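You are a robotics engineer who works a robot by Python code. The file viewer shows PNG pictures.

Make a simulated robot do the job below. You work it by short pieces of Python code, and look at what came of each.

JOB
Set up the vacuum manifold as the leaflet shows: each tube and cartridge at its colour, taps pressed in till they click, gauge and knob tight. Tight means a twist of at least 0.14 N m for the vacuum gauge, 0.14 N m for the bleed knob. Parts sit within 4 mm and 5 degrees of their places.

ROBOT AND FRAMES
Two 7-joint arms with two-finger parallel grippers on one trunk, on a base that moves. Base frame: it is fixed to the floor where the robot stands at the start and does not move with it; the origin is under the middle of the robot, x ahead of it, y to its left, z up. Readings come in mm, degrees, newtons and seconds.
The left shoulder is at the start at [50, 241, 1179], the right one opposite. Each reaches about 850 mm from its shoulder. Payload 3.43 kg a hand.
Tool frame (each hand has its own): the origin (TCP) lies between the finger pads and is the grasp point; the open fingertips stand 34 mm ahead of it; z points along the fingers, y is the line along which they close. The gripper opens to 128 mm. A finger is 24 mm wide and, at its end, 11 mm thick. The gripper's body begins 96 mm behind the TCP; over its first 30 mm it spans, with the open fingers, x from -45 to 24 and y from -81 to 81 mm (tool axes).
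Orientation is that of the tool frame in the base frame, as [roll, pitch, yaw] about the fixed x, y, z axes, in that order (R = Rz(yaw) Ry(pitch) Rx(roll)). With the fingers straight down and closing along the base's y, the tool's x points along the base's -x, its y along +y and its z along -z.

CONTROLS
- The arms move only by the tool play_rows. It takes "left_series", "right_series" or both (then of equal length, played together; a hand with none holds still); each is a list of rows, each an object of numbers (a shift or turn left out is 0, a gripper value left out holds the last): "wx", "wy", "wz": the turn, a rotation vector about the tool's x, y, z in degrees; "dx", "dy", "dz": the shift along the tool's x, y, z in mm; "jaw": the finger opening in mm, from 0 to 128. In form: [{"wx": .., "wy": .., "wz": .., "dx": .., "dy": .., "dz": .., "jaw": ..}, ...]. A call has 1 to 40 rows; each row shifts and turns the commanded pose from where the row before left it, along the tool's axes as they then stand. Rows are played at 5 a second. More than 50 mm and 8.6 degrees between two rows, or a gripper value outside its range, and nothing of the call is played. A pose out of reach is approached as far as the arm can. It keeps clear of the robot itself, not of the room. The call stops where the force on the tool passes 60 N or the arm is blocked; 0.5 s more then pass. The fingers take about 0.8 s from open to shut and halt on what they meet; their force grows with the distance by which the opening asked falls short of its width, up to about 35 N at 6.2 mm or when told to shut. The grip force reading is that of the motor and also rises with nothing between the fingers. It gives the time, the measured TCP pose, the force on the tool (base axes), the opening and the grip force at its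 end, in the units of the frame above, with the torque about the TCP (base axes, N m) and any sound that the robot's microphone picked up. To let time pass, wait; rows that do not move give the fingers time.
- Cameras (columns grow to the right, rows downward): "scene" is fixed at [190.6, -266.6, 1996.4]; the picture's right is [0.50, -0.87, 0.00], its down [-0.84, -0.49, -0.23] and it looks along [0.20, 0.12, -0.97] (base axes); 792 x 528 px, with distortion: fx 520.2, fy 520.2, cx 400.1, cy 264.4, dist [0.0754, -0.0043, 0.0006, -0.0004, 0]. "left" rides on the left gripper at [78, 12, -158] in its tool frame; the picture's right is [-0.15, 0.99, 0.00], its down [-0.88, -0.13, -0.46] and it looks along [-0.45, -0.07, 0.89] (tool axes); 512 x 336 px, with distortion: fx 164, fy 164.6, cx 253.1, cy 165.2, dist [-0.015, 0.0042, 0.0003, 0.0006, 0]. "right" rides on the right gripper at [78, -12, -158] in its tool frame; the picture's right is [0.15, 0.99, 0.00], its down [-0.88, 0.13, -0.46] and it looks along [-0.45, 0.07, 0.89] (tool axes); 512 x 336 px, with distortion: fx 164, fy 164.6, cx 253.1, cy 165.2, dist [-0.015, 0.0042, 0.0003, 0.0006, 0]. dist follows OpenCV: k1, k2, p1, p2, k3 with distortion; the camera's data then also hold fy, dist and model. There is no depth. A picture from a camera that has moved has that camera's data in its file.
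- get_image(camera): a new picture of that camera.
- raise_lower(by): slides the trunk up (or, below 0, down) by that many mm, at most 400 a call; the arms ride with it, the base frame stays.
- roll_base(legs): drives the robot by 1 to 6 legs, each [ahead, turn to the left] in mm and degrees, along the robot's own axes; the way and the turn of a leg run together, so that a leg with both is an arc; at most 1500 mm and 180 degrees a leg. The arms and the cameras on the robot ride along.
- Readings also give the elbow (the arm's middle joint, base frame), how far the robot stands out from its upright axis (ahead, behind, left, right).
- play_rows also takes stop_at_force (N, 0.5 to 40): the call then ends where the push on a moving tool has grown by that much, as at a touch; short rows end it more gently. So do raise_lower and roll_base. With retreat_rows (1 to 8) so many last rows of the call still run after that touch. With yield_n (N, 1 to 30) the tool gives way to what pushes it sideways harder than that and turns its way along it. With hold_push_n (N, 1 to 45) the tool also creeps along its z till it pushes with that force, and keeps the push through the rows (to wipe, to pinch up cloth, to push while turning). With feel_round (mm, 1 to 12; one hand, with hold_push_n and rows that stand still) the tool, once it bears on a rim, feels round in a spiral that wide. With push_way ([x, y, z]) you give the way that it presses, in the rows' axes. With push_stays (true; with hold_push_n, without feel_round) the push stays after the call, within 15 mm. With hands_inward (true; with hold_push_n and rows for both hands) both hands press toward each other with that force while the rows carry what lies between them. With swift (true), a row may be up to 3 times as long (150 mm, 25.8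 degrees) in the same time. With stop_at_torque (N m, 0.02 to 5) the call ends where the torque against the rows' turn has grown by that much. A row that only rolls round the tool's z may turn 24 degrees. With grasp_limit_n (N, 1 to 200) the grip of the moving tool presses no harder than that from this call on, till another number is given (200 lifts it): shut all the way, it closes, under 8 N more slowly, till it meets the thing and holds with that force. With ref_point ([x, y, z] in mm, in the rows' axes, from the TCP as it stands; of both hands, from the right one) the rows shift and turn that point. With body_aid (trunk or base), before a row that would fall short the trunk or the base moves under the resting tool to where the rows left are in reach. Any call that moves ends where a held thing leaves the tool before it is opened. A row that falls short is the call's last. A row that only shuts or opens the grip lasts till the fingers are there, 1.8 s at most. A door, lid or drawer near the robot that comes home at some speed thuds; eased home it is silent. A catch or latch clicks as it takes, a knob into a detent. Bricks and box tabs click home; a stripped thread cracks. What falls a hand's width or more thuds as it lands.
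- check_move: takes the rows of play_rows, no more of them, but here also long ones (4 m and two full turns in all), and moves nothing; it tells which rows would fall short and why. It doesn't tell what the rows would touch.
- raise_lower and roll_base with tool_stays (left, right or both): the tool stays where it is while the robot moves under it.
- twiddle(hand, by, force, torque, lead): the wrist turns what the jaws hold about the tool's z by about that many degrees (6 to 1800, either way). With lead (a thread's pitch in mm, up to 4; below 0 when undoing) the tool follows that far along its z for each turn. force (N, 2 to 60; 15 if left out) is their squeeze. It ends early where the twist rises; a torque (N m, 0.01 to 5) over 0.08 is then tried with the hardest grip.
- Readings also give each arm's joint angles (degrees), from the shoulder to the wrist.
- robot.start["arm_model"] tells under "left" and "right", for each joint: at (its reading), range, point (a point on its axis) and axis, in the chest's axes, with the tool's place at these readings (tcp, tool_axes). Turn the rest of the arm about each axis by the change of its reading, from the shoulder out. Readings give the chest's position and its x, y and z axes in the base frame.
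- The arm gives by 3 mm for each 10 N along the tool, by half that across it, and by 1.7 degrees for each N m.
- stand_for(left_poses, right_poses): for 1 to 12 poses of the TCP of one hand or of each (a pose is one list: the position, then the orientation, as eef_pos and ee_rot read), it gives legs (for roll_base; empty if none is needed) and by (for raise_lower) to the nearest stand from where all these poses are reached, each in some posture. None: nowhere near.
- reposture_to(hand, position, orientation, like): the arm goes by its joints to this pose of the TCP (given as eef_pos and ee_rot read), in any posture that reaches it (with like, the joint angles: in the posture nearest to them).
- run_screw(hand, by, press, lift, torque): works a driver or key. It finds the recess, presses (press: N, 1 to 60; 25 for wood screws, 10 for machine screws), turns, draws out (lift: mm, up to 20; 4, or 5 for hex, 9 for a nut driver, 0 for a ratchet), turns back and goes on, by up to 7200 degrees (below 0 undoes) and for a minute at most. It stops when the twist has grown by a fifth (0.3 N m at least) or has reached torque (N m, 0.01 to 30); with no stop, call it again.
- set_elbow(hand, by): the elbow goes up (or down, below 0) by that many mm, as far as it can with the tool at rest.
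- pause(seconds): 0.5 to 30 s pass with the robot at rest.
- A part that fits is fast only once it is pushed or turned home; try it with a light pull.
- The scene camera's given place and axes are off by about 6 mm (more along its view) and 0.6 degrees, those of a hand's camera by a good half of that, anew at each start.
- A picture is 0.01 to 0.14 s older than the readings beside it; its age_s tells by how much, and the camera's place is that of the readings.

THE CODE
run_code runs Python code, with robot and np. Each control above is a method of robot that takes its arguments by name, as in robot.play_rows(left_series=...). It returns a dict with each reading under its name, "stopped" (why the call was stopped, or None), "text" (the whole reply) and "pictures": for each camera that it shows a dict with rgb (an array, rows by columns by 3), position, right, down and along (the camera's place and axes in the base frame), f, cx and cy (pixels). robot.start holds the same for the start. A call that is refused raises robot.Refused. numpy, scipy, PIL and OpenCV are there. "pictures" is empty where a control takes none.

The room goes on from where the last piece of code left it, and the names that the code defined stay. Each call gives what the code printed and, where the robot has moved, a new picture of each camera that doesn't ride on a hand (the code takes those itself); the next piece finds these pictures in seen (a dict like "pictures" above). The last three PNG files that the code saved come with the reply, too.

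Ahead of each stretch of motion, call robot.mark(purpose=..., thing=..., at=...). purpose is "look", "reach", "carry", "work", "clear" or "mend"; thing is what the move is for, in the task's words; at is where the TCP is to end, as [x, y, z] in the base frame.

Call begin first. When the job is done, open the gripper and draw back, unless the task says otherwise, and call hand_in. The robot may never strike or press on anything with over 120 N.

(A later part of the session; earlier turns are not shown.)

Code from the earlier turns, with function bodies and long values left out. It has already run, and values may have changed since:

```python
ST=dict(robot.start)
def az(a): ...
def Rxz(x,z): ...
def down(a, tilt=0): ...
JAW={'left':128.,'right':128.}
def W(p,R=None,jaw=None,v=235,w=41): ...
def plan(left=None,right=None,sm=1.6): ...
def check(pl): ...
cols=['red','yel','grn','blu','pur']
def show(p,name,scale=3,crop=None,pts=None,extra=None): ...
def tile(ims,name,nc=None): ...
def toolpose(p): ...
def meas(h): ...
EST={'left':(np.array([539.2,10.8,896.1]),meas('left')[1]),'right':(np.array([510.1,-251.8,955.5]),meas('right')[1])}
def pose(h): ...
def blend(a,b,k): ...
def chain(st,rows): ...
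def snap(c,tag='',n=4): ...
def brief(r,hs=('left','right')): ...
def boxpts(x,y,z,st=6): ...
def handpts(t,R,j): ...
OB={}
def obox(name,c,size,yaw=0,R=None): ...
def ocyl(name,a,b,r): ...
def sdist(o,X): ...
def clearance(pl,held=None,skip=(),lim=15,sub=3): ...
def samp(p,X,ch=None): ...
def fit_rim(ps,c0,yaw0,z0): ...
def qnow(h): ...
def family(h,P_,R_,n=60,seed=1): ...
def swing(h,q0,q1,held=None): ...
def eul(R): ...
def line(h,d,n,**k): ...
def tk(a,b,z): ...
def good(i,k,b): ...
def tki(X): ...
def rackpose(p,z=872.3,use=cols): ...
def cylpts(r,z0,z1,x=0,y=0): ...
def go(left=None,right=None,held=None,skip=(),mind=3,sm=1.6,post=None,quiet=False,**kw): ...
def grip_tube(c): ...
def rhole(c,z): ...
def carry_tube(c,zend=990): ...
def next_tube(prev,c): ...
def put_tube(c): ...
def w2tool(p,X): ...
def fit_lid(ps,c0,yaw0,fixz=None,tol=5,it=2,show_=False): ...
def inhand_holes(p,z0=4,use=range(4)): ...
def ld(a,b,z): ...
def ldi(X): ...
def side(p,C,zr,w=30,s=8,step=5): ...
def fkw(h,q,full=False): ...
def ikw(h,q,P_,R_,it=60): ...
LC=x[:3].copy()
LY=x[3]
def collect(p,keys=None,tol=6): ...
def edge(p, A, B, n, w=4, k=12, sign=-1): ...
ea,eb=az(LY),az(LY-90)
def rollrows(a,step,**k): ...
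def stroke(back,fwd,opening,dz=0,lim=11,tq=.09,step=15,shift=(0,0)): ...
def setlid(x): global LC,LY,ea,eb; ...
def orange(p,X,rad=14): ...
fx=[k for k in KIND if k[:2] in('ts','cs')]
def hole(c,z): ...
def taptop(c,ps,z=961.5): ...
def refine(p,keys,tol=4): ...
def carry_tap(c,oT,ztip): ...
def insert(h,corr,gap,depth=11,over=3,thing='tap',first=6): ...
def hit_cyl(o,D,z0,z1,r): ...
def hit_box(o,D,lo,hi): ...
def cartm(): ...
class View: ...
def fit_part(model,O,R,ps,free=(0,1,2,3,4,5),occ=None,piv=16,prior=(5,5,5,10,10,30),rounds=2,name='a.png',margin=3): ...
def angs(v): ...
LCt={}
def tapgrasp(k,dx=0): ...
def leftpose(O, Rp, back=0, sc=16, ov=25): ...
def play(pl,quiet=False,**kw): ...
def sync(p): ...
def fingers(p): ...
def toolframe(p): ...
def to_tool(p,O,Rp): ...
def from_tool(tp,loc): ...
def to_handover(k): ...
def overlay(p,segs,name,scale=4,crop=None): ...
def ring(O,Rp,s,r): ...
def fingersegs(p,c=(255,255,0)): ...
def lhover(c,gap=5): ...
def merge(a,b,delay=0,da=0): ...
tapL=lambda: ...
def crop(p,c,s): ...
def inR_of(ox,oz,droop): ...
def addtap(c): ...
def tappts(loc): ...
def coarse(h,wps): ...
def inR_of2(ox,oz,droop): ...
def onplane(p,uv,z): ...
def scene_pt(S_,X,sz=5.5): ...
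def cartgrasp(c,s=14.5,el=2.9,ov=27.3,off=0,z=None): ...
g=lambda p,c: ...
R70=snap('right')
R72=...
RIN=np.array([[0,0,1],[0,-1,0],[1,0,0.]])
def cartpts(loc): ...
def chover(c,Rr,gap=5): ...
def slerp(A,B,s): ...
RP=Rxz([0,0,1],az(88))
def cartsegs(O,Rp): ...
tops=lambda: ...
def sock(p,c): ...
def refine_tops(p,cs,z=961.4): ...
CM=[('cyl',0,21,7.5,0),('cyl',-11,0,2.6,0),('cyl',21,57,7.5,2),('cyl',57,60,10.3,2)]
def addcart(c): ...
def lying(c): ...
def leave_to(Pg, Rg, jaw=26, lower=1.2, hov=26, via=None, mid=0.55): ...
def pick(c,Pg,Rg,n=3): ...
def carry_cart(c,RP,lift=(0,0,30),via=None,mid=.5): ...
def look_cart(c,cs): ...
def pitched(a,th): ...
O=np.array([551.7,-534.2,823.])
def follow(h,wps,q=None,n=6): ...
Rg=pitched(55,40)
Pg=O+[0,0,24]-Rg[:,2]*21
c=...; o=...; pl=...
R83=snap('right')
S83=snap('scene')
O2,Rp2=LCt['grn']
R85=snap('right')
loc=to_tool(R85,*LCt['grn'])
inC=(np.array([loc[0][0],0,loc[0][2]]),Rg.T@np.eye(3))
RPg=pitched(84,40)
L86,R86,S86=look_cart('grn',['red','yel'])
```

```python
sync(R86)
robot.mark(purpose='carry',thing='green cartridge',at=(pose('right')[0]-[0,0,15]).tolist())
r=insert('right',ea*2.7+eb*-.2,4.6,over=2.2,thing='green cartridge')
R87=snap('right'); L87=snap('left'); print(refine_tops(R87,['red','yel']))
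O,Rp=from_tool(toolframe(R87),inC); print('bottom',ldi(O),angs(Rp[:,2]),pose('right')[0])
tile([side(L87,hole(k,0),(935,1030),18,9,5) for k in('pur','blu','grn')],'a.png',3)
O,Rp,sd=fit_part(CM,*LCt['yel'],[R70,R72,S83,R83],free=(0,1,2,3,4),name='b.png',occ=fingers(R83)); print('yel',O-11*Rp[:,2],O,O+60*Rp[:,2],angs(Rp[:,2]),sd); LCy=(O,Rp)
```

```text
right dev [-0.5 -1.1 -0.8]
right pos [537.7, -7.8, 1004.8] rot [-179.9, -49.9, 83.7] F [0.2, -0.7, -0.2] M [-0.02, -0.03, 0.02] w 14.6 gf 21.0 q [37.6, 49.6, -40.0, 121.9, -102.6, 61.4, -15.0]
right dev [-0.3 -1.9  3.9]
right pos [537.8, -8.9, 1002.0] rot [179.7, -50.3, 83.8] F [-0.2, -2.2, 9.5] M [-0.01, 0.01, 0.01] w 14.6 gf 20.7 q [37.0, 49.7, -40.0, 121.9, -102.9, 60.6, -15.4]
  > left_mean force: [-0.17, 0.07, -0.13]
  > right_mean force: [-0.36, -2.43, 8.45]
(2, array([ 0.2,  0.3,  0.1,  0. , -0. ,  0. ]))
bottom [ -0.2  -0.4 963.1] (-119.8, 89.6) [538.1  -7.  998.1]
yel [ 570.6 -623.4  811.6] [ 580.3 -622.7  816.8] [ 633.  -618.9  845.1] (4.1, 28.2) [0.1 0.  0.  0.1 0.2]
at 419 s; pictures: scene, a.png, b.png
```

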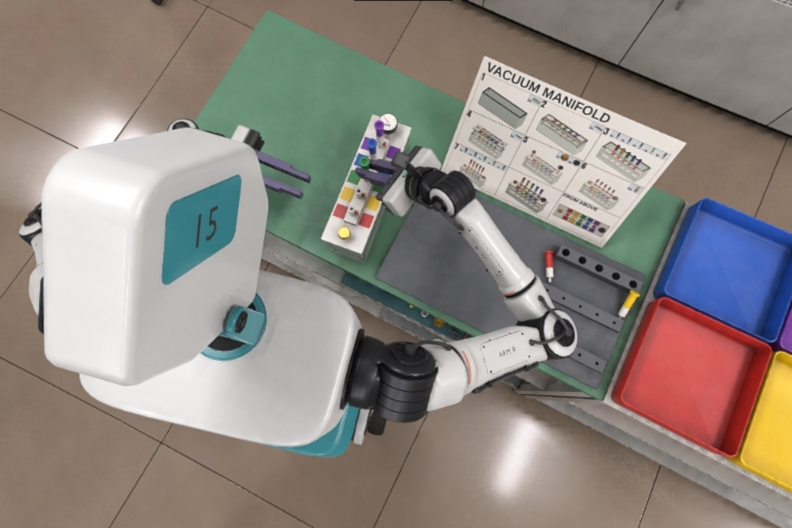

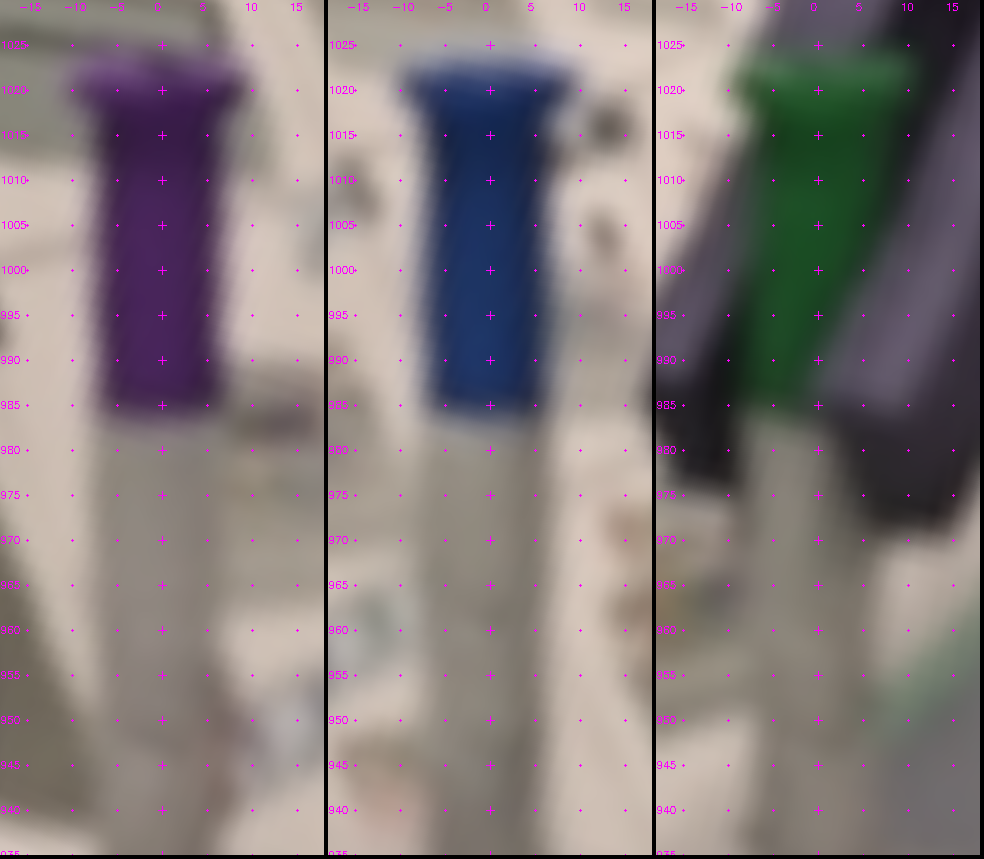

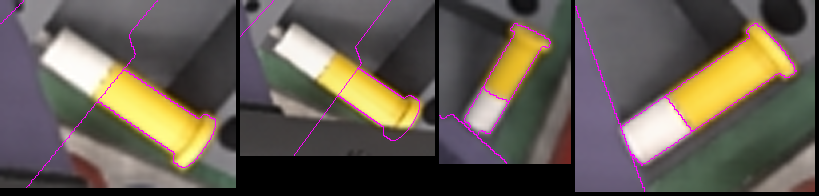

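```python
addcart('grn'); LCt['yel']=(np.array([580.7,-622.8,816.3]),Rxz([0,0,1],az(4)*np.cos(np.radians(28.4))+[0,0,np.sin(np.radians(28.4))])); lying('yel')
PgC,RgC=cartgrasp('yel',s=17.5,el=28.4,ov=26); print(PgC,RgC.round(2))
pl,o,c=leave_to(PgC,RgC,jaw=26,lower=-2.5,hov=28,via=[545,-320,1010],mid=.5)
X=handpts(PgC,RgC,26); print({k:round(float(sdist(v,X).min()),1) for k,v in OB.items() if sdist(v,X).min()<40})
t,R=pose('right'); inC_=inC; inC=(np.array([-17.5,0,26.]),RIN); Hy=chover('yel',RP); inC=inC_
wps=[(t-az(84)*42,R),([545,-320,1010],slerp(R,RgC,.5)),(PgC-RgC[:,2]*63,RgC),(PgC,RgC),(PgC+[2,0,40],RgC),([545,-320,1030],slerp(RgC,RP,.5)),(Hy+[0,0,35],RP),(Hy-[0,0,18],RP)]
print(robot.check_move(right_series=coarse('right',wps))['text']); print(follow('right',wps)[5::6].round(0))
```

```text
[ 583.7 -622.6  847.5] [[ 0.9  0.1  0.5]
 [ 0.1 -1.   0. ]
 [ 0.5  0.  -0.9]]
clear: {('right', 'Tgrn'): (9.9, 1), ('right', 'Cblu'): (9.4, 1), ('right', 'Cgrn'): (4.9, 1), ('right', 'Fgrn'): (10.2, 1), ('right', 'Tyel'): (14.0, 2)}
check: 20 rows; every row is in reach
{'table': 11.9, 'mat': 3.4, 'bin': 26.3, 'cs': 12.0, 'us': 26.7, 'cyel': 5.5, 'fyel': 27.6}
every row is in reach
[[  31.   58.  -36.  124.  -96.   57.  -22.]
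 [  28.  121.  -55.  130.  -51.   20.  -36.]
 [  33.  113.  -82.   93.  -40.   19.  -39.]
 [  31.  102.  -81.   83.  -41.   17.  -38.]
 [  29.  107.  -76.   87.  -45.   21.  -34.]
 [  70.  119.  -95.  125.  -25.   27.  -70.]
 [  94.   62. -137.  118.   54.   39. -170.]
 [  80.   59. -130.  110.   51.   42. -172.]]
at 419 s; pictures: scene
```

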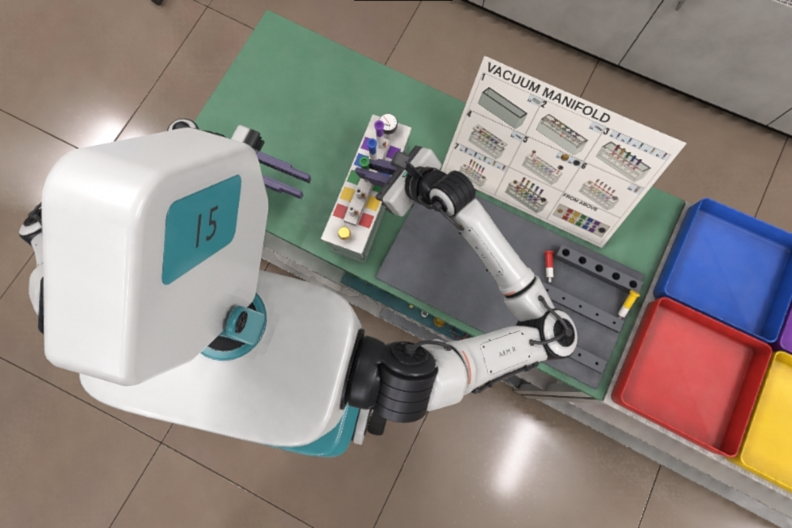

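```python
O,Rp=LCt['yel']; RgC=down(4); PgC=O+21*Rp[:,2]+[0,0,22.5]; print(PgC)
RPy=pitched(92,28.4); inY=(RgC.T@(O-PgC),RgC.T@Rp); inC_=inC; inC=inY; Hy=chover('yel',RPy); inC=inC_; print((RPy@inY[1])[:,2].round(3))
X=handpts(PgC,RgC,26); print({k:round(float(sdist(v,X).min()),1) for k,v in OB.items() if sdist(v,X).min()<40})
X=handpts(Hy-[0,0,16],RPy,25); print({k:round(float(sdist(v,X).min()),1) for k,v in OB.items() if sdist(v,X).min()<20})
wps=[(t-az(84)*42,R),([545,-320,1010],slerp(R,RgC,.5)),(PgC-RgC[:,2]*63,RgC),(PgC,RgC),(PgC+[2,0,40],RgC),([545,-320,1030],slerp(RgC,RPy,.5)),(Hy+[0,0,35],RPy),(Hy-[0,0,18],RPy)]
ck=robot.check_move(right_series=coarse('right',wps))['text']; print(ck); print(follow('right',wps)[5::6].round(0))
pl,o,c=leave_to(PgC,RgC,jaw=26,lower=-2.5,hov=32,via=[545,-320,1010],mid=.5)
assert 'every row' in c['text'] and 'every row' in ck and min(v[0] for v in o.values())>4.5
robot.mark(purpose='reach',thing='yellow cartridge',at=PgC.tolist())
r=play(pl)
R88=snap('right'); S88=snap('scene'); print(refine(R88,fx), toolframe(R88)[0], pose('right')[0])
O,Rp,sd=fit_part(CM,*LCt['yel'],[R88,R70,R83,S83],free=(0,1,2,3,4),name='c.png'); print('yel',O-11*Rp[:,2],O,O+60*Rp[:,2],angs(Rp[:,2]),sd); LCy=(O,Rp)
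show(R88,'a.png',5,(170,90,350,220))
overlay(S88,tops()[:2]+[(ring(hole(k,1021.8),np.eye(3),0,10.5),(255,0,0)) for k in cols[2:]],'b.png',7,(325,105,425,225))
```

```text
[ 599.1 -621.5  848.8]
[0. 0. 1.]
{'table': 14.8, 'mat': 6.3, 'bin': 26.8, 'cs': 16.9, 'us': 26.0, 'cyel': 5.5, 'fyel': 17.0}
{'Tgrn': 11.8, 'Tyel': 7.9, 'Tred': 14.2, 'Cgrn': 10.6}
every row is in reach
[[  31.   58.  -36.  124.  -96.   57.  -22.]
 [  19.  115.  -37.  123.  -59.   43.  -19.]
 [  -0.   83.   -4.   65.  -95.   83.  -12.]
 [   6.   74.  -10.   60. -102.   80.  -15.]
 [   4.   79.   -7.   63.  -99.   83.  -13.]
 [ -23.   63.   42.  120.  -85.   89.  -12.]
 [  23.   49.  -24.  125.  -89.   60.  -32.]
 [  16.   48.  -25.  122.  -91.   56.  -40.]]
clear: {('right', 'Tgrn'): (9.9, 1), ('right', 'Cblu'): (9.4, 1), ('right', 'Cgrn'): (4.9, 1), ('right', 'Fgrn'): (10.2, 1), ('right', 'Tyel'): (14.0, 2), ('right', 'cyel'): (10.4, 20)}
check: 20 rows; every row is in reach
right dev [ 0.6  1.3 -0.1]
left dev [-0.2 -0.2 -0. ]
right pos [599.7, -620.2, 880.7] rot [179.8, 0.1, 4.1] F [0.3, 0.1, -0.2] M [0.02, 0.0, -0.01] w 25.3 gf 0.0 q [4.9, 82.8, -14.3, 63.9, -92.6, 78.5, -12.4]
left pos [441.3, 129.3, 981.6] rot [87.7, -89.9, 9.1] F [-1.0, -0.3, 0.6] M [-0.02, -0.03, 0.02] w 26.3 gf 0.2 q [27.6, 45.4, -45.5, 92.2, -36.6, 67.5, -96.1]
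4 [ 598.  -620.3  880.3] [ 599.2 -621.   880.7]
yel [ 572.  -623.5  809.9] [ 581.1 -622.7  815.9] [ 631.1 -618.2  848.8] (5.1, 33.3) [0.  0.  0.  0.  0.1]
at 425 s; pictures: scene, c.png, a.png, b.png
```

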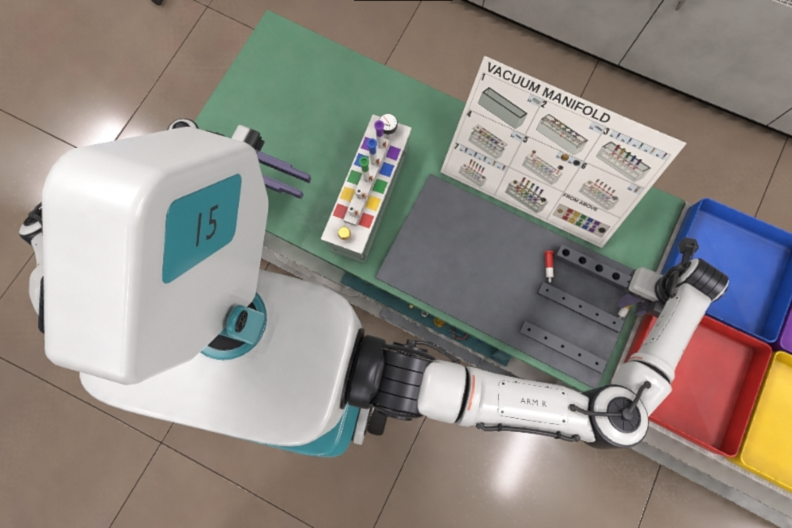

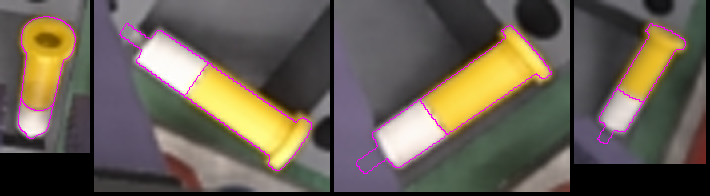

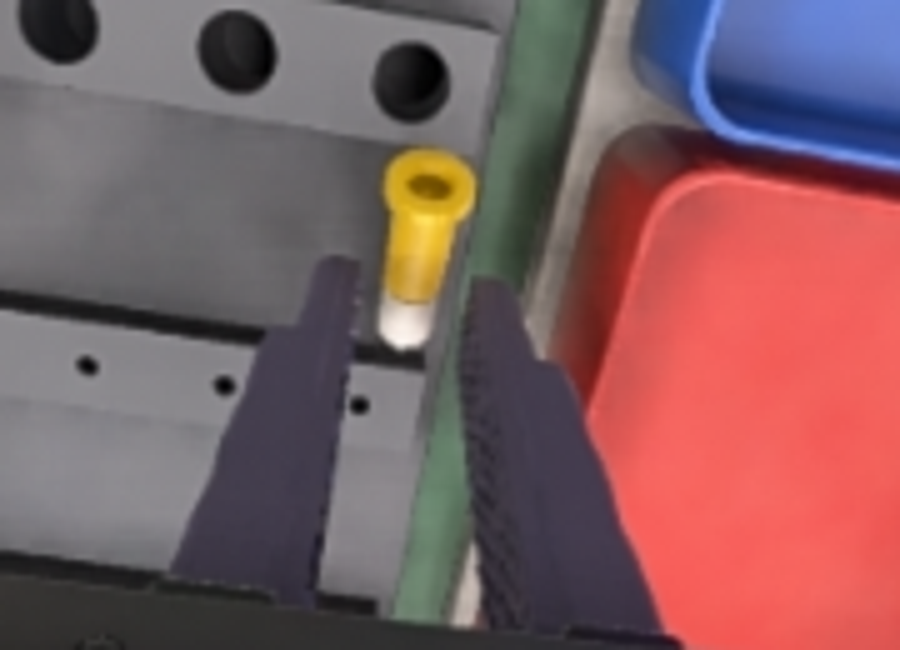

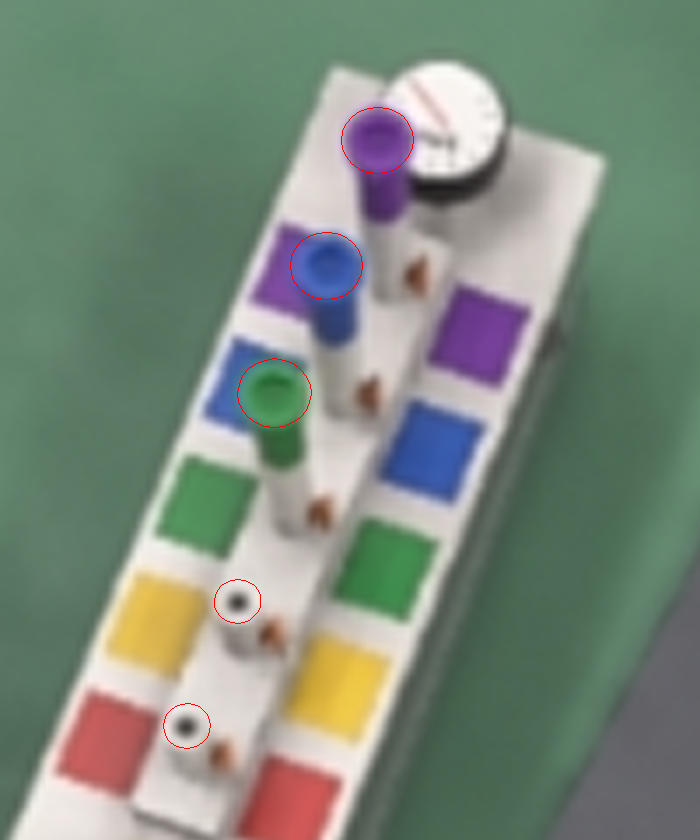

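```python
LCt['yel']=LCy; lying('yel'); sync(R88)
O,Rp=LCt['yel']; RgC=down(4.7); PgC=O+22*Rp[:,2]+[0,0,21.5]; print(PgC)
R89,loc=pick('yel',PgC,RgC)
assert 13.5<ST['right_width']<15.5
R90=snap('right'); refine(R90,fx)
el=32.5; Rin=Rxz([np.sin(np.radians(el)),0,np.cos(np.radians(el))],[np.cos(np.radians(el)),0,-np.sin(np.radians(el))])
inC=(np.array([loc[0][0],0,loc[0][2]]),Rin)
O,Rp=from_tool(toolframe(R90),inC)
overlay(R90,[(ring(O,Rp,0,7.5),(0,255,0)),(ring(O,Rp,60,10.3),(0,255,0))],'d.png',5,(190,90,330,220))
RPy=pitched(92,el)
r=carry_cart('yel',RPy,lift=(2,0,42),via=[545,-320,1030])
L91,R91,S91=look_cart('yel',['red'])
```

```text
[ 599.5 -621.   849.5]
clear: {('right', 'fyel'): (14.2, 7), ('right', 'mat'): (7.0, 7)}
right pos [601.7, -621.3, 849.9] rot [179.8, 0.1, 4.6] F [0.2, 0.4, 0.4] M [-0.01, 0.03, 0.0] w 25.3 gf 0.0 q [9.1, 77.7, -16.4, 60.0, -97.3, 77.9, -14.8]
in tool [-19.5  -0.7  34.3] [ 0.8 -0.  -0.6]
w 14.2 19.2 [-0.4, 0.4, 0.7]
clear: {('right', 'table'): (9.6, 1), ('right', 'mat'): (1.1, 1), ('right', 'cs'): (1.4, 1), ('right', 'us'): (6.6, 1), ('right', 'Fgrn'): (12.2, 20), ('right', 'Tyel'): (4.9, 23)}
check: 23 rows; every row is in reach
right dev [-0.9 -0.3  1.1]
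left dev [ 0.  -0.1 -0. ]
right pos [498.4, -15.5, 1013.4] rot [179.8, -57.7, 92.1] F [-0.2, 0.3, -0.6] M [0.0, 0.03, -0.01] w 14.2 gf 19.5 q [29.1, 54.6, -35.0, 125.3, -90.0, 54.3, -29.9]
left pos [441.4, 129.2, 981.6] rot [87.4, -89.7, 9.5] F [0.2, 0.4, -0.4] M [0.05, 0.0, 0.01] w 26.3 gf 0.0 q [27.6, 45.4, -45.5, 92.1, -36.6, 67.6, -96.2]
(1, array([-0.6,  0.6,  0.4,  0. ,  0. , -0. ]))
tip [ 42.8   0.6 967.9] (-129.2, 89.7) top [  43.1    0.4 1038.9]
[array([ 84.6,  -0. , 961.4])]
at 433 s; pictures: scene, a.png, b.png, c.png
```

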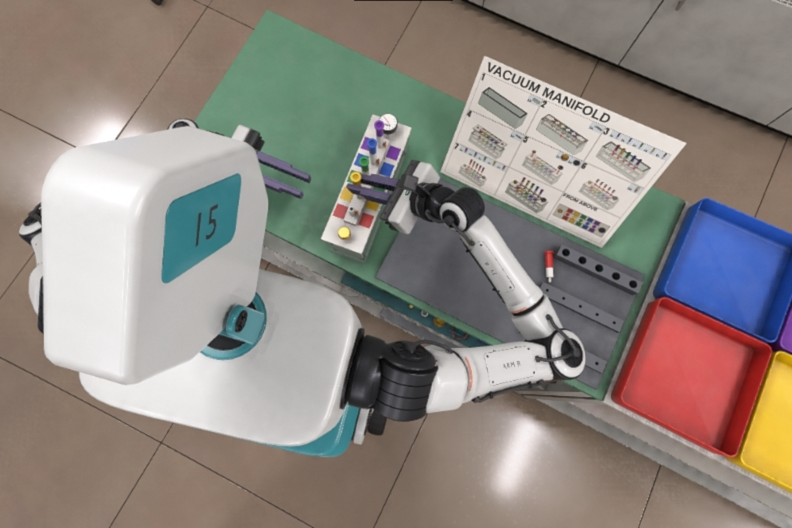

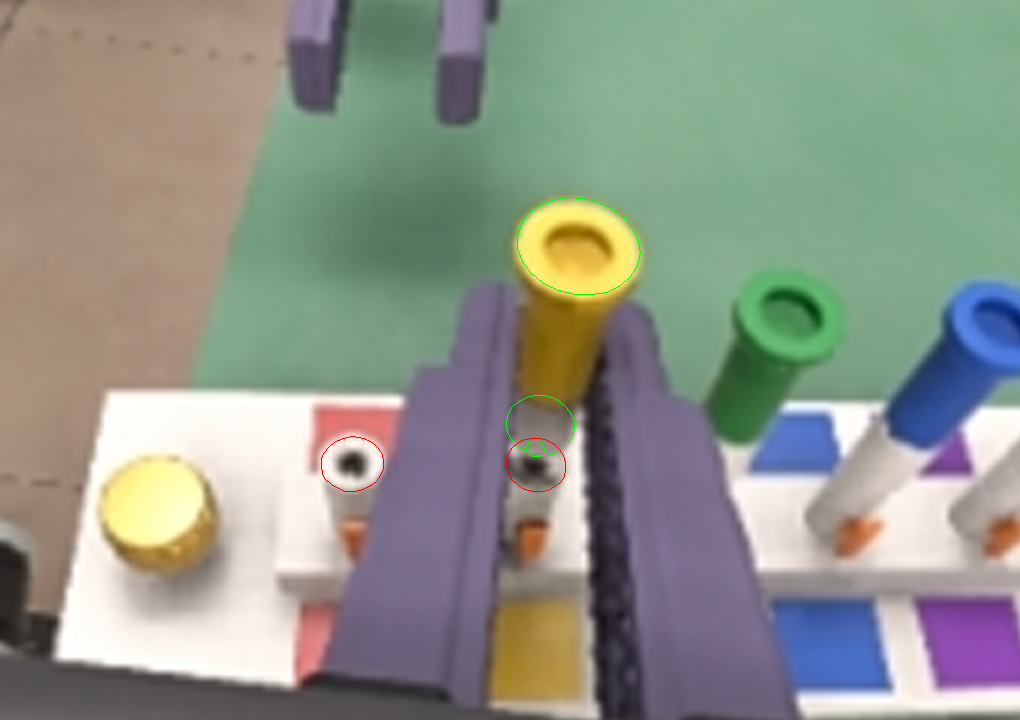

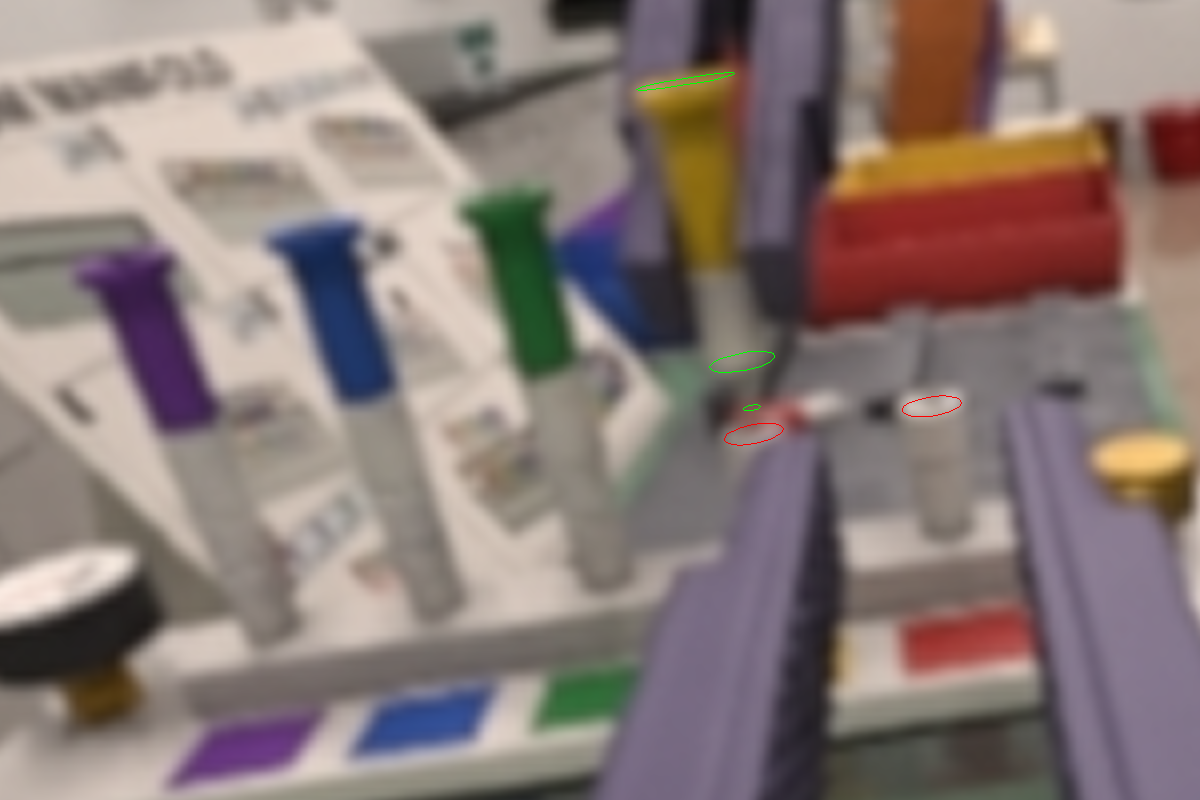

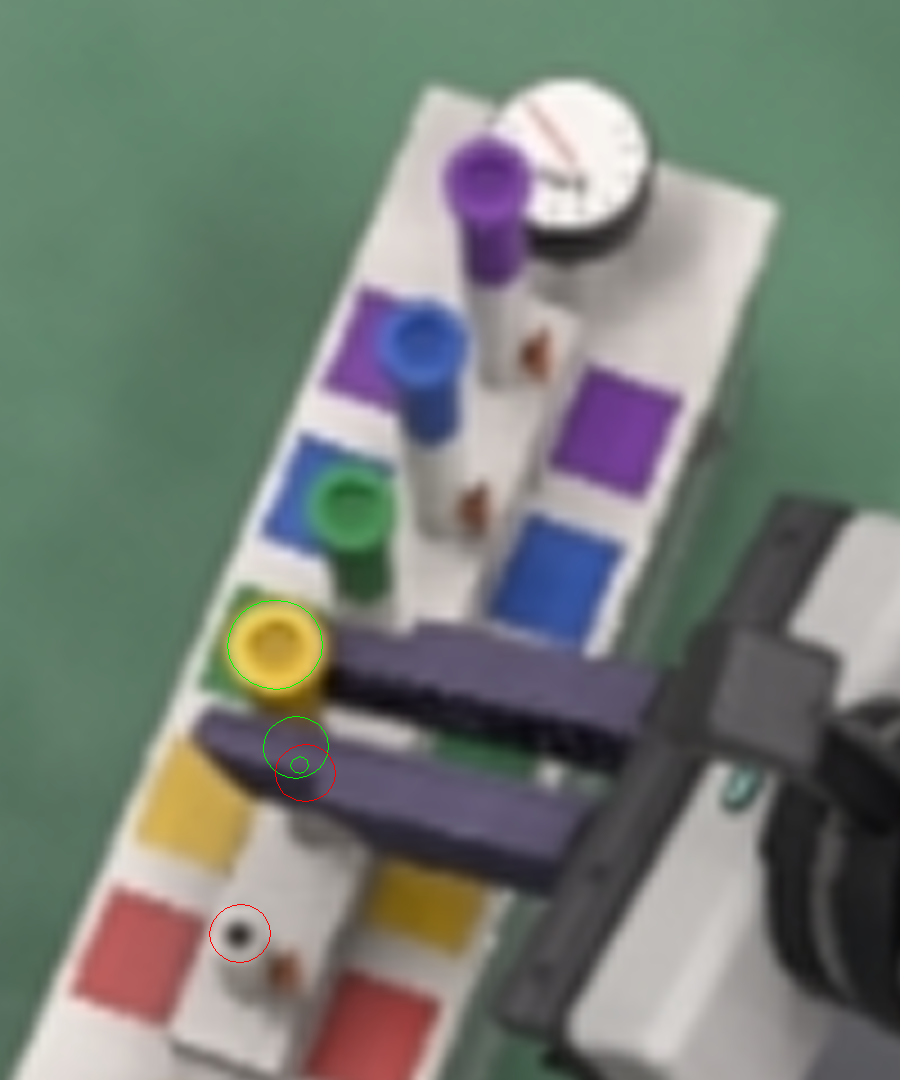

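```python
sync(R91)
robot.mark(purpose='carry',thing='yellow cartridge',at=(pose('right')[0]-[0,0,17]).tolist())
r=insert('right',ea*-.7+eb*-.5,6.0,over=1.5,thing='yellow cartridge')
R92=snap('right'); L92=snap('left'); print(refine_tops(R92,['red']))
O,Rp=from_tool(toolframe(R92),inC); print('bottom',ldi(O),angs(Rp[:,2]),pose('right')[0])
tile([side(L92,hole(k,0),(935,1030),18,9,5) for k in('blu','grn','yel')],'a.png',3)
O,Rp,sd=fit_part(CM,*LCt['red'],[R88,R70,R83,S91],free=(0,1,2,3,4),name='b.png'); print('red',O-11*Rp[:,2],O,O+60*Rp[:,2],angs(Rp[:,2]),sd); LCn=(O,Rp)
```

```text
right dev [ 0.4 -1.8  0.4]
right pos [499.4, -17.1, 1002.2] rot [179.9, -57.8, 92.0] F [-0.2, 2.5, 0.5] M [0.13, -0.02, -0.02] w 14.2 gf 19.4 q [27.5, 54.5, -35.4, 124.3, -90.0, 53.2, -32.0]
right dev [ 0.5 -1.5  2.8]
right pos [499.6, -17.3, 998.2] rot [179.5, -58.1, 92.3] F [-0.2, 2.7, 5.3] M [0.11, 0.0, -0.01] w 14.2 gf 19.7 q [26.6, 54.6, -35.4, 124.1, -90.2, 52.3, -32.9]
  > left_mean force: [-0.21, 0.02, 0.25]
  > right_mean force: [0.51, 1.49, 4.14]
(1, array([ 0.2,  1.1,  0.5,  0. ,  0. , -0. ]))
bottom [ 41.8  -0.3 963.8] (-112.7, 89.3) [499.1 -15.8 995.4]
red [ 569.8 -453.1  817.2] [ 579.4 -447.7  817.6] [ 631.6 -418.1  819.4] (29.5, 1.7) [0.  0.  0.  0.  0.1]
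at 436 s; pictures: scene, a.png, b.png
```

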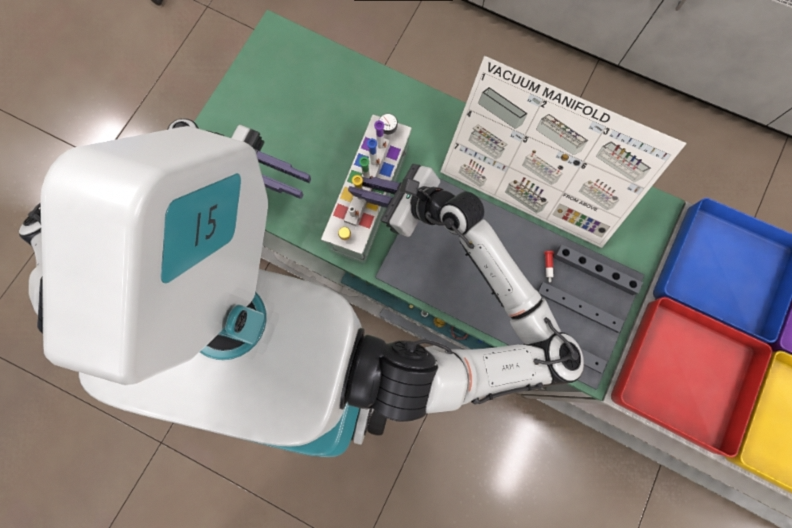

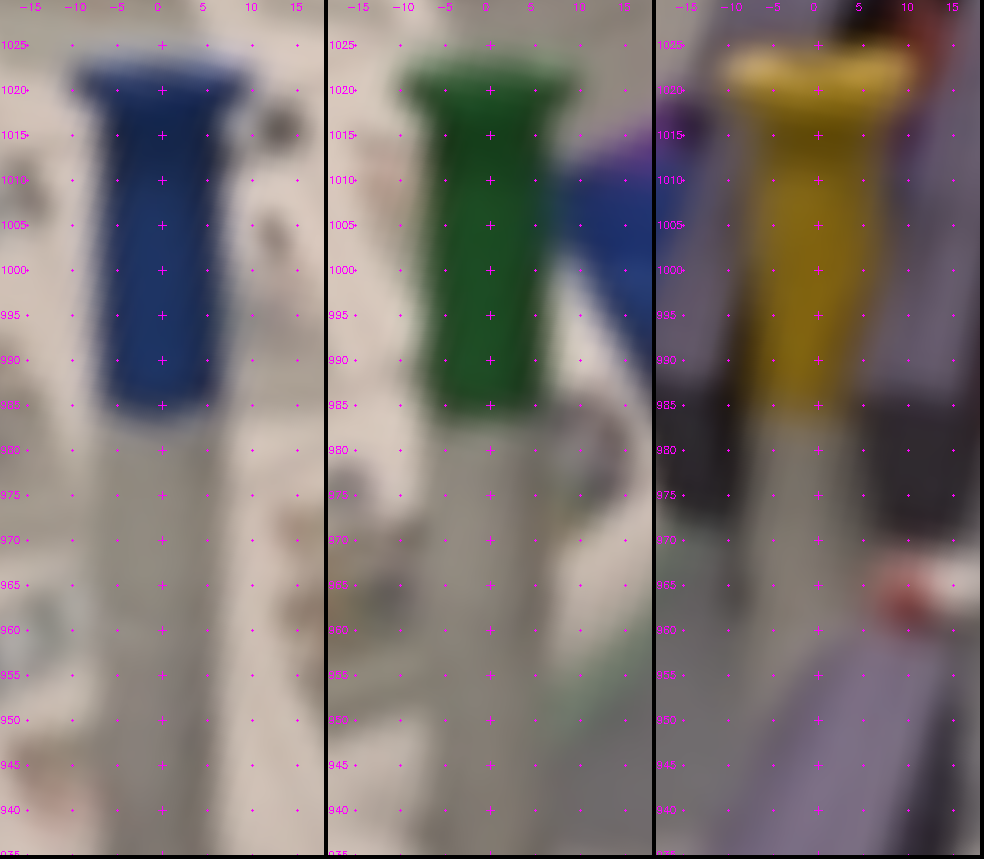

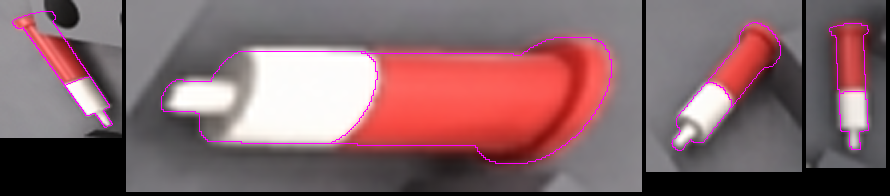

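```python
addcart('yel'); LCt['red']=LCn; lying('red'); t,R=pose('right'); O,Rp=LCt['red']
for tilt,azp in((-2.5,100),(-2.5,90),(10,95),(15,95)):
    Rg=down(29.5,tilt); th=tilt+2.5; C=O+17*Rp[:,2]; C[2]=817.2
    ov=34-(C[2]-810.2-12*abs(np.sin(np.radians(tilt))))/np.cos(np.radians(tilt)); Pg=C-ov*Rg[:,2]
    RPr=pitched(azp,th); Hr=hole('red',961.4+17)-RPr[:,2]*ov
    wps=[(t-az(92)*42,R),([540,-230,990],slerp(R,Rg,.55)),(Pg-Rg[:,2]*63,Rg),(Pg,Rg),(Pg+[0,0,40],Rg),([530,-230,1030],slerp(Rg,RPr,.5)),(Hr+[0,0,50],RPr),(Hr,RPr),(Hr-az(azp)*90+[0,0,40],RPr)]
    Q=follow('right',wps); X=handpts(Pg,Rg,26); X2=handpts(Hr,RPr,25)
    print(tilt,azp,round(ov,1),robot.check_move(right_series=coarse('right',wps))['text'][:150],'\n',Q[23].round(0),Q[47].round(0),Q[-1].round(0),'j6min',Q[:,5].min().round(0),{k:round(float(sdist(v,X).min()),1) for k,v in OB.items() if sdist(v,X).min()<20},{k:round(float(sdist(v,X2).min()),1) for k,v in OB.items() if sdist(v,X2).min()<20})
```

```text
-2.5 100 27.5 every row is in reach 
 [  12.   80.  -29.   94. -102.   71.   -4.] [  29.   63.  -65.  108.  -11.   42. -121.] [  27.   77.  -61.  109.   -3.   55. -122.] j6min 33.0 {'table': 10.2, 'mat': 1.7, 'cs': 15.2, 'us': 12.7, 'cred': 5.5} {'Tyel': 12.3, 'Tred': 7.3, 'Cyel': 11.1}
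-2.5 90 27.5 every row is in reach 
 [  12.   80.  -29.   94. -102.   71.   -4.] [  38.   68.  -82.  116.   17.   31. -149.] [  39.   86.  -82.  120.   15.   45. -143.] j6min 21.0 {'table': 10.2, 'mat': 1.7, 'cs': 15.2, 'us': 12.7, 'cred': 5.5} {'Tyel': 11.8, 'Tred': 7.3, 'Cyel': 10.4}
10 95 29.0 every row is in reach 
 [  31.   69.  -40.   84. -108.   91.   -5.] [ 17.  65. -46. 121. -44.  31. -87.] [  -2.   85.  -26.  121.  -15.   41. -108.] j6min 29.0 {'table': 10.2, 'mat': 1.7, 'cs': 14.8, 'us': 10.2, 'cred': 5.5} {'Tyel': 11.9, 'Tred': 6.9, 'Cyel': 10.8}
15 95 30.0 every row is in reach 
 [  37.   65.  -45.   79. -110.   97.   -6.] [ 15.  64. -40. 123. -60.  34. -70.] [-10.  86. -15. 124. -24.  40. -98.] j6min 34.0 {'table': 10.2, 'mat': 1.7, 'cs': 14.8, 'us': 8.7, 'cred': 5.5} {'Tyel': 12.2, 'Tred': 6.8, 'Cyel': 10.8}
at 436 s; pictures: scene
```

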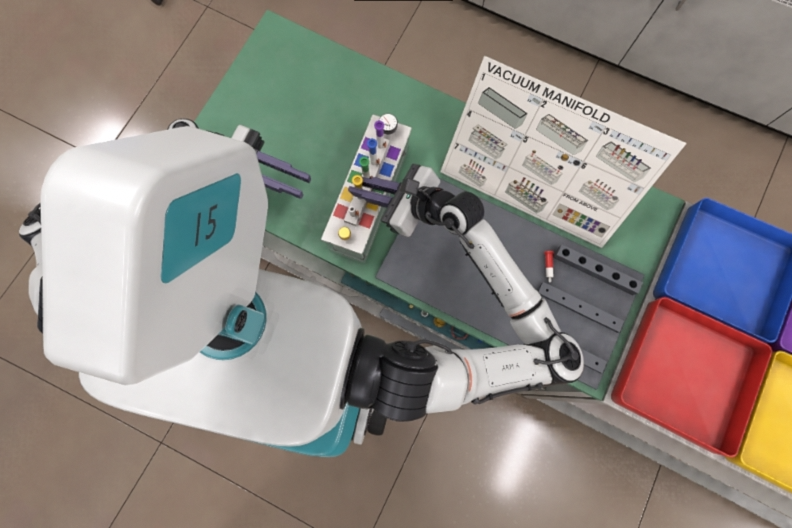

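```python
PgC,RgC=cartgrasp('red',s=16,z=817.2,el=2.3)
pl,o,c=leave_to(PgC,RgC,jaw=26,lower=-1.2,hov=26,via=[540,-240,985],mid=.55)
assert 'every row' in c['text'] and min(v[0] for v in o.values())>4.5
robot.mark(purpose='reach',thing='red cartridge',at=PgC.tolist())
r=play(pl)
R93=snap('right'); S93=snap('scene'); print(refine(R93,fx), toolframe(R93)[0], pose('right')[0])
O,Rp,sd=fit_part(CM,*LCt['red'],[R93,R88,R83,S91],free=(0,1,2,3,4),name='c.png'); print('red',O-11*Rp[:,2],O,O+60*Rp[:,2],angs(Rp[:,2]),sd); LCn=(O,Rp)
show(R93,'a.png',5,(170,90,350,220))
overlay(S93,tops()[:1]+[(ring(hole(k,1021.8),np.eye(3),0,10.5),(255,0,0)) for k in cols[1:]],'b.png',7,(325,105,425,225))
```

```text
clear: {('right', 'Tgrn'): (13.5, 1), ('right', 'Tyel'): (9.0, 1), ('right', 'Tred'): (13.7, 1), ('right', 'Cgrn'): (10.7, 1), ('right', 'Cyel'): (4.8, 1), ('right', 'Fyel'): (14.0, 1), ('right', 'cred'): (15.0, 17)}
check: 17 rows; every row is in reach
right dev [-0.  -2.  -0.9]
left dev [-0.1 -0.2  0. ]
right pos [591.4, -442.8, 869.6] rot [180.0, -2.3, 29.6] F [0.6, 0.0, 0.2] M [0.01, -0.04, -0.01] w 25.5 gf 0.0 q [9.6, 83.4, -24.6, 96.6, -98.2, 73.9, -3.8]
left pos [441.3, 129.2, 981.6] rot [91.9, -89.8, 5.0] F [0.3, -0.1, 0.3] M [0.0, 0.0, -0.01] w 26.3 gf 0.0 q [27.6, 45.4, -45.5, 92.1, -36.6, 67.6, -96.2]
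1 [ 591.6 -443.   869.8] [ 591.2 -441.5  870.1]
red [ 569.9 -452.8  816.3] [ 579.5 -447.5  816.9] [ 631.9 -418.4  820.1] (29.0, 3.0) [0.  0.  0.  0.1 0.1]
at 440 s; pictures: scene, c.png, a.png, b.png
```

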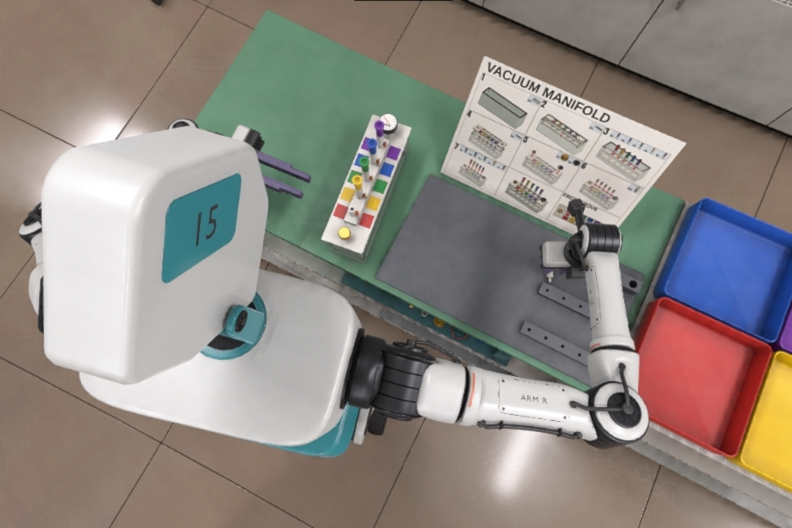

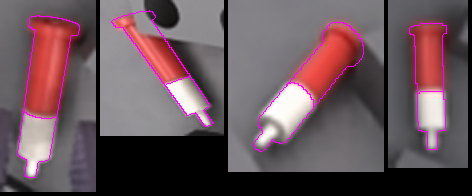

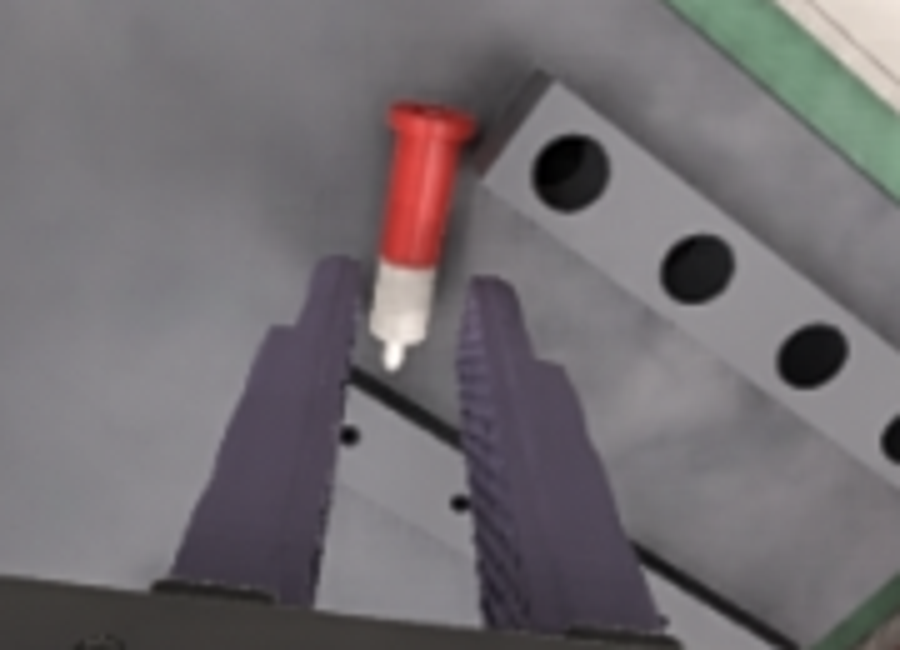

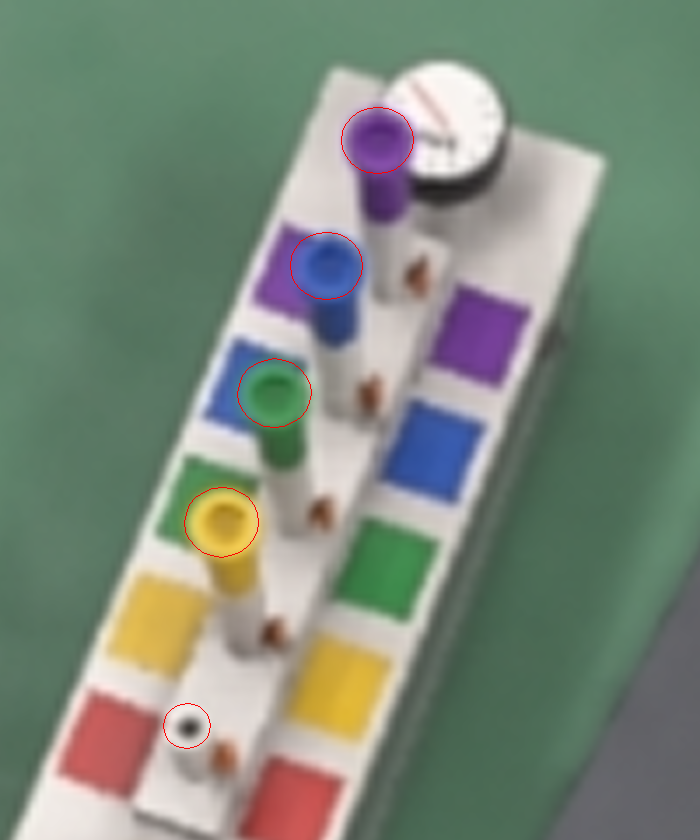

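```python
print(scene_pt(S93,hole('red',961.4)))
d=scene_pt(S93,hole('red',961.4)); b84=d[1]; setlid(np.r_[(LC+eb*(b84-.3)/2)[:2],929.45,LY-np.degrees((b84+.3)/168)]); print(LC,LY,scene_pt(S93,hole('red',961.4)))
LCt['red']=LCn; sync(R93)
PgC,RgC=cartgrasp('red',s=16,z=817.4,el=2.5)
R94,loc=pick('red',PgC,RgC)
assert 13.5<ST['right_width']<15.5
inC=(np.array([loc[0][0],0,loc[0][2]+.2]),RIN)
RPr=pitched(100,0)
r=carry_cart('red',RPr,lift=(-1,1,36),via=[530,-230,1020])
L95,R95,S95=look_cart('red',['red'])
```

```text
[ 84.4  -1.  961.4]
[540.1   9.8 929.5] 190.08873241463783 [ 84.4  -0.  961.4]
clear: {('right', 'us'): (13.5, 6), ('right', 'cs'): (14.5, 3), ('right', 'mat'): (1.7, 6), ('right', 'table'): (10.2, 6)}
right pos [593.6, -438.1, 845.6] rot [179.9, -2.2, 29.2] F [-0.8, -0.4, -0.8] M [0.0, 0.0, -0.01] w 25.5 gf 0.1 q [10.0, 79.7, -25.9, 94.9, -101.8, 73.3, -3.3]
in tool [-17.2   0.7  27.8] [ 1.  0. -0.]
w 14.4 20.8 [0.0, -0.2, 0.8]
clear: {('right', 'table'): (10.1, 1), ('right', 'mat'): (1.6, 1), ('right', 'cs'): (6.7, 1), ('right', 'us'): (5.9, 1), ('right', 'Fyel'): (11.8, 17), ('right', 'Cyel'): (14.8, 17), ('right', 'Tred'): (4.9, 20)}
check: 20 rows; every row is in reach
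right dev [-0.8 -0.8  1.1]
left dev [-0.1 -0.1  0. ]
right pos [461.5, -33.3, 995.7] rot [112.1, -89.8, 167.6] F [-0.8, -0.3, 0.5] M [-0.01, 0.0, 0.02] w 14.4 gf 21.1 q [29.7, 65.2, -63.0, 112.5, -11.2, 40.3, -117.9]
left pos [441.3, 129.2, 981.6] rot [89.0, -89.9, 7.8] F [0.1, -0.5, 0.5] M [0.0, 0.02, -0.02] w 26.3 gf 0.1 q [27.6, 45.4, -45.4, 92.3, -36.6, 67.5, -96.0]
(1, array([ 0.7,  0.6,  0.8,  0. , -0. , -0. ]))
tip [ 83.6  -0.  967.9] (178.8, 89.8) top [  83.9    0.  1038.9]
[]
at 448 s; pictures: scene, a.png, b.png, c.png
```

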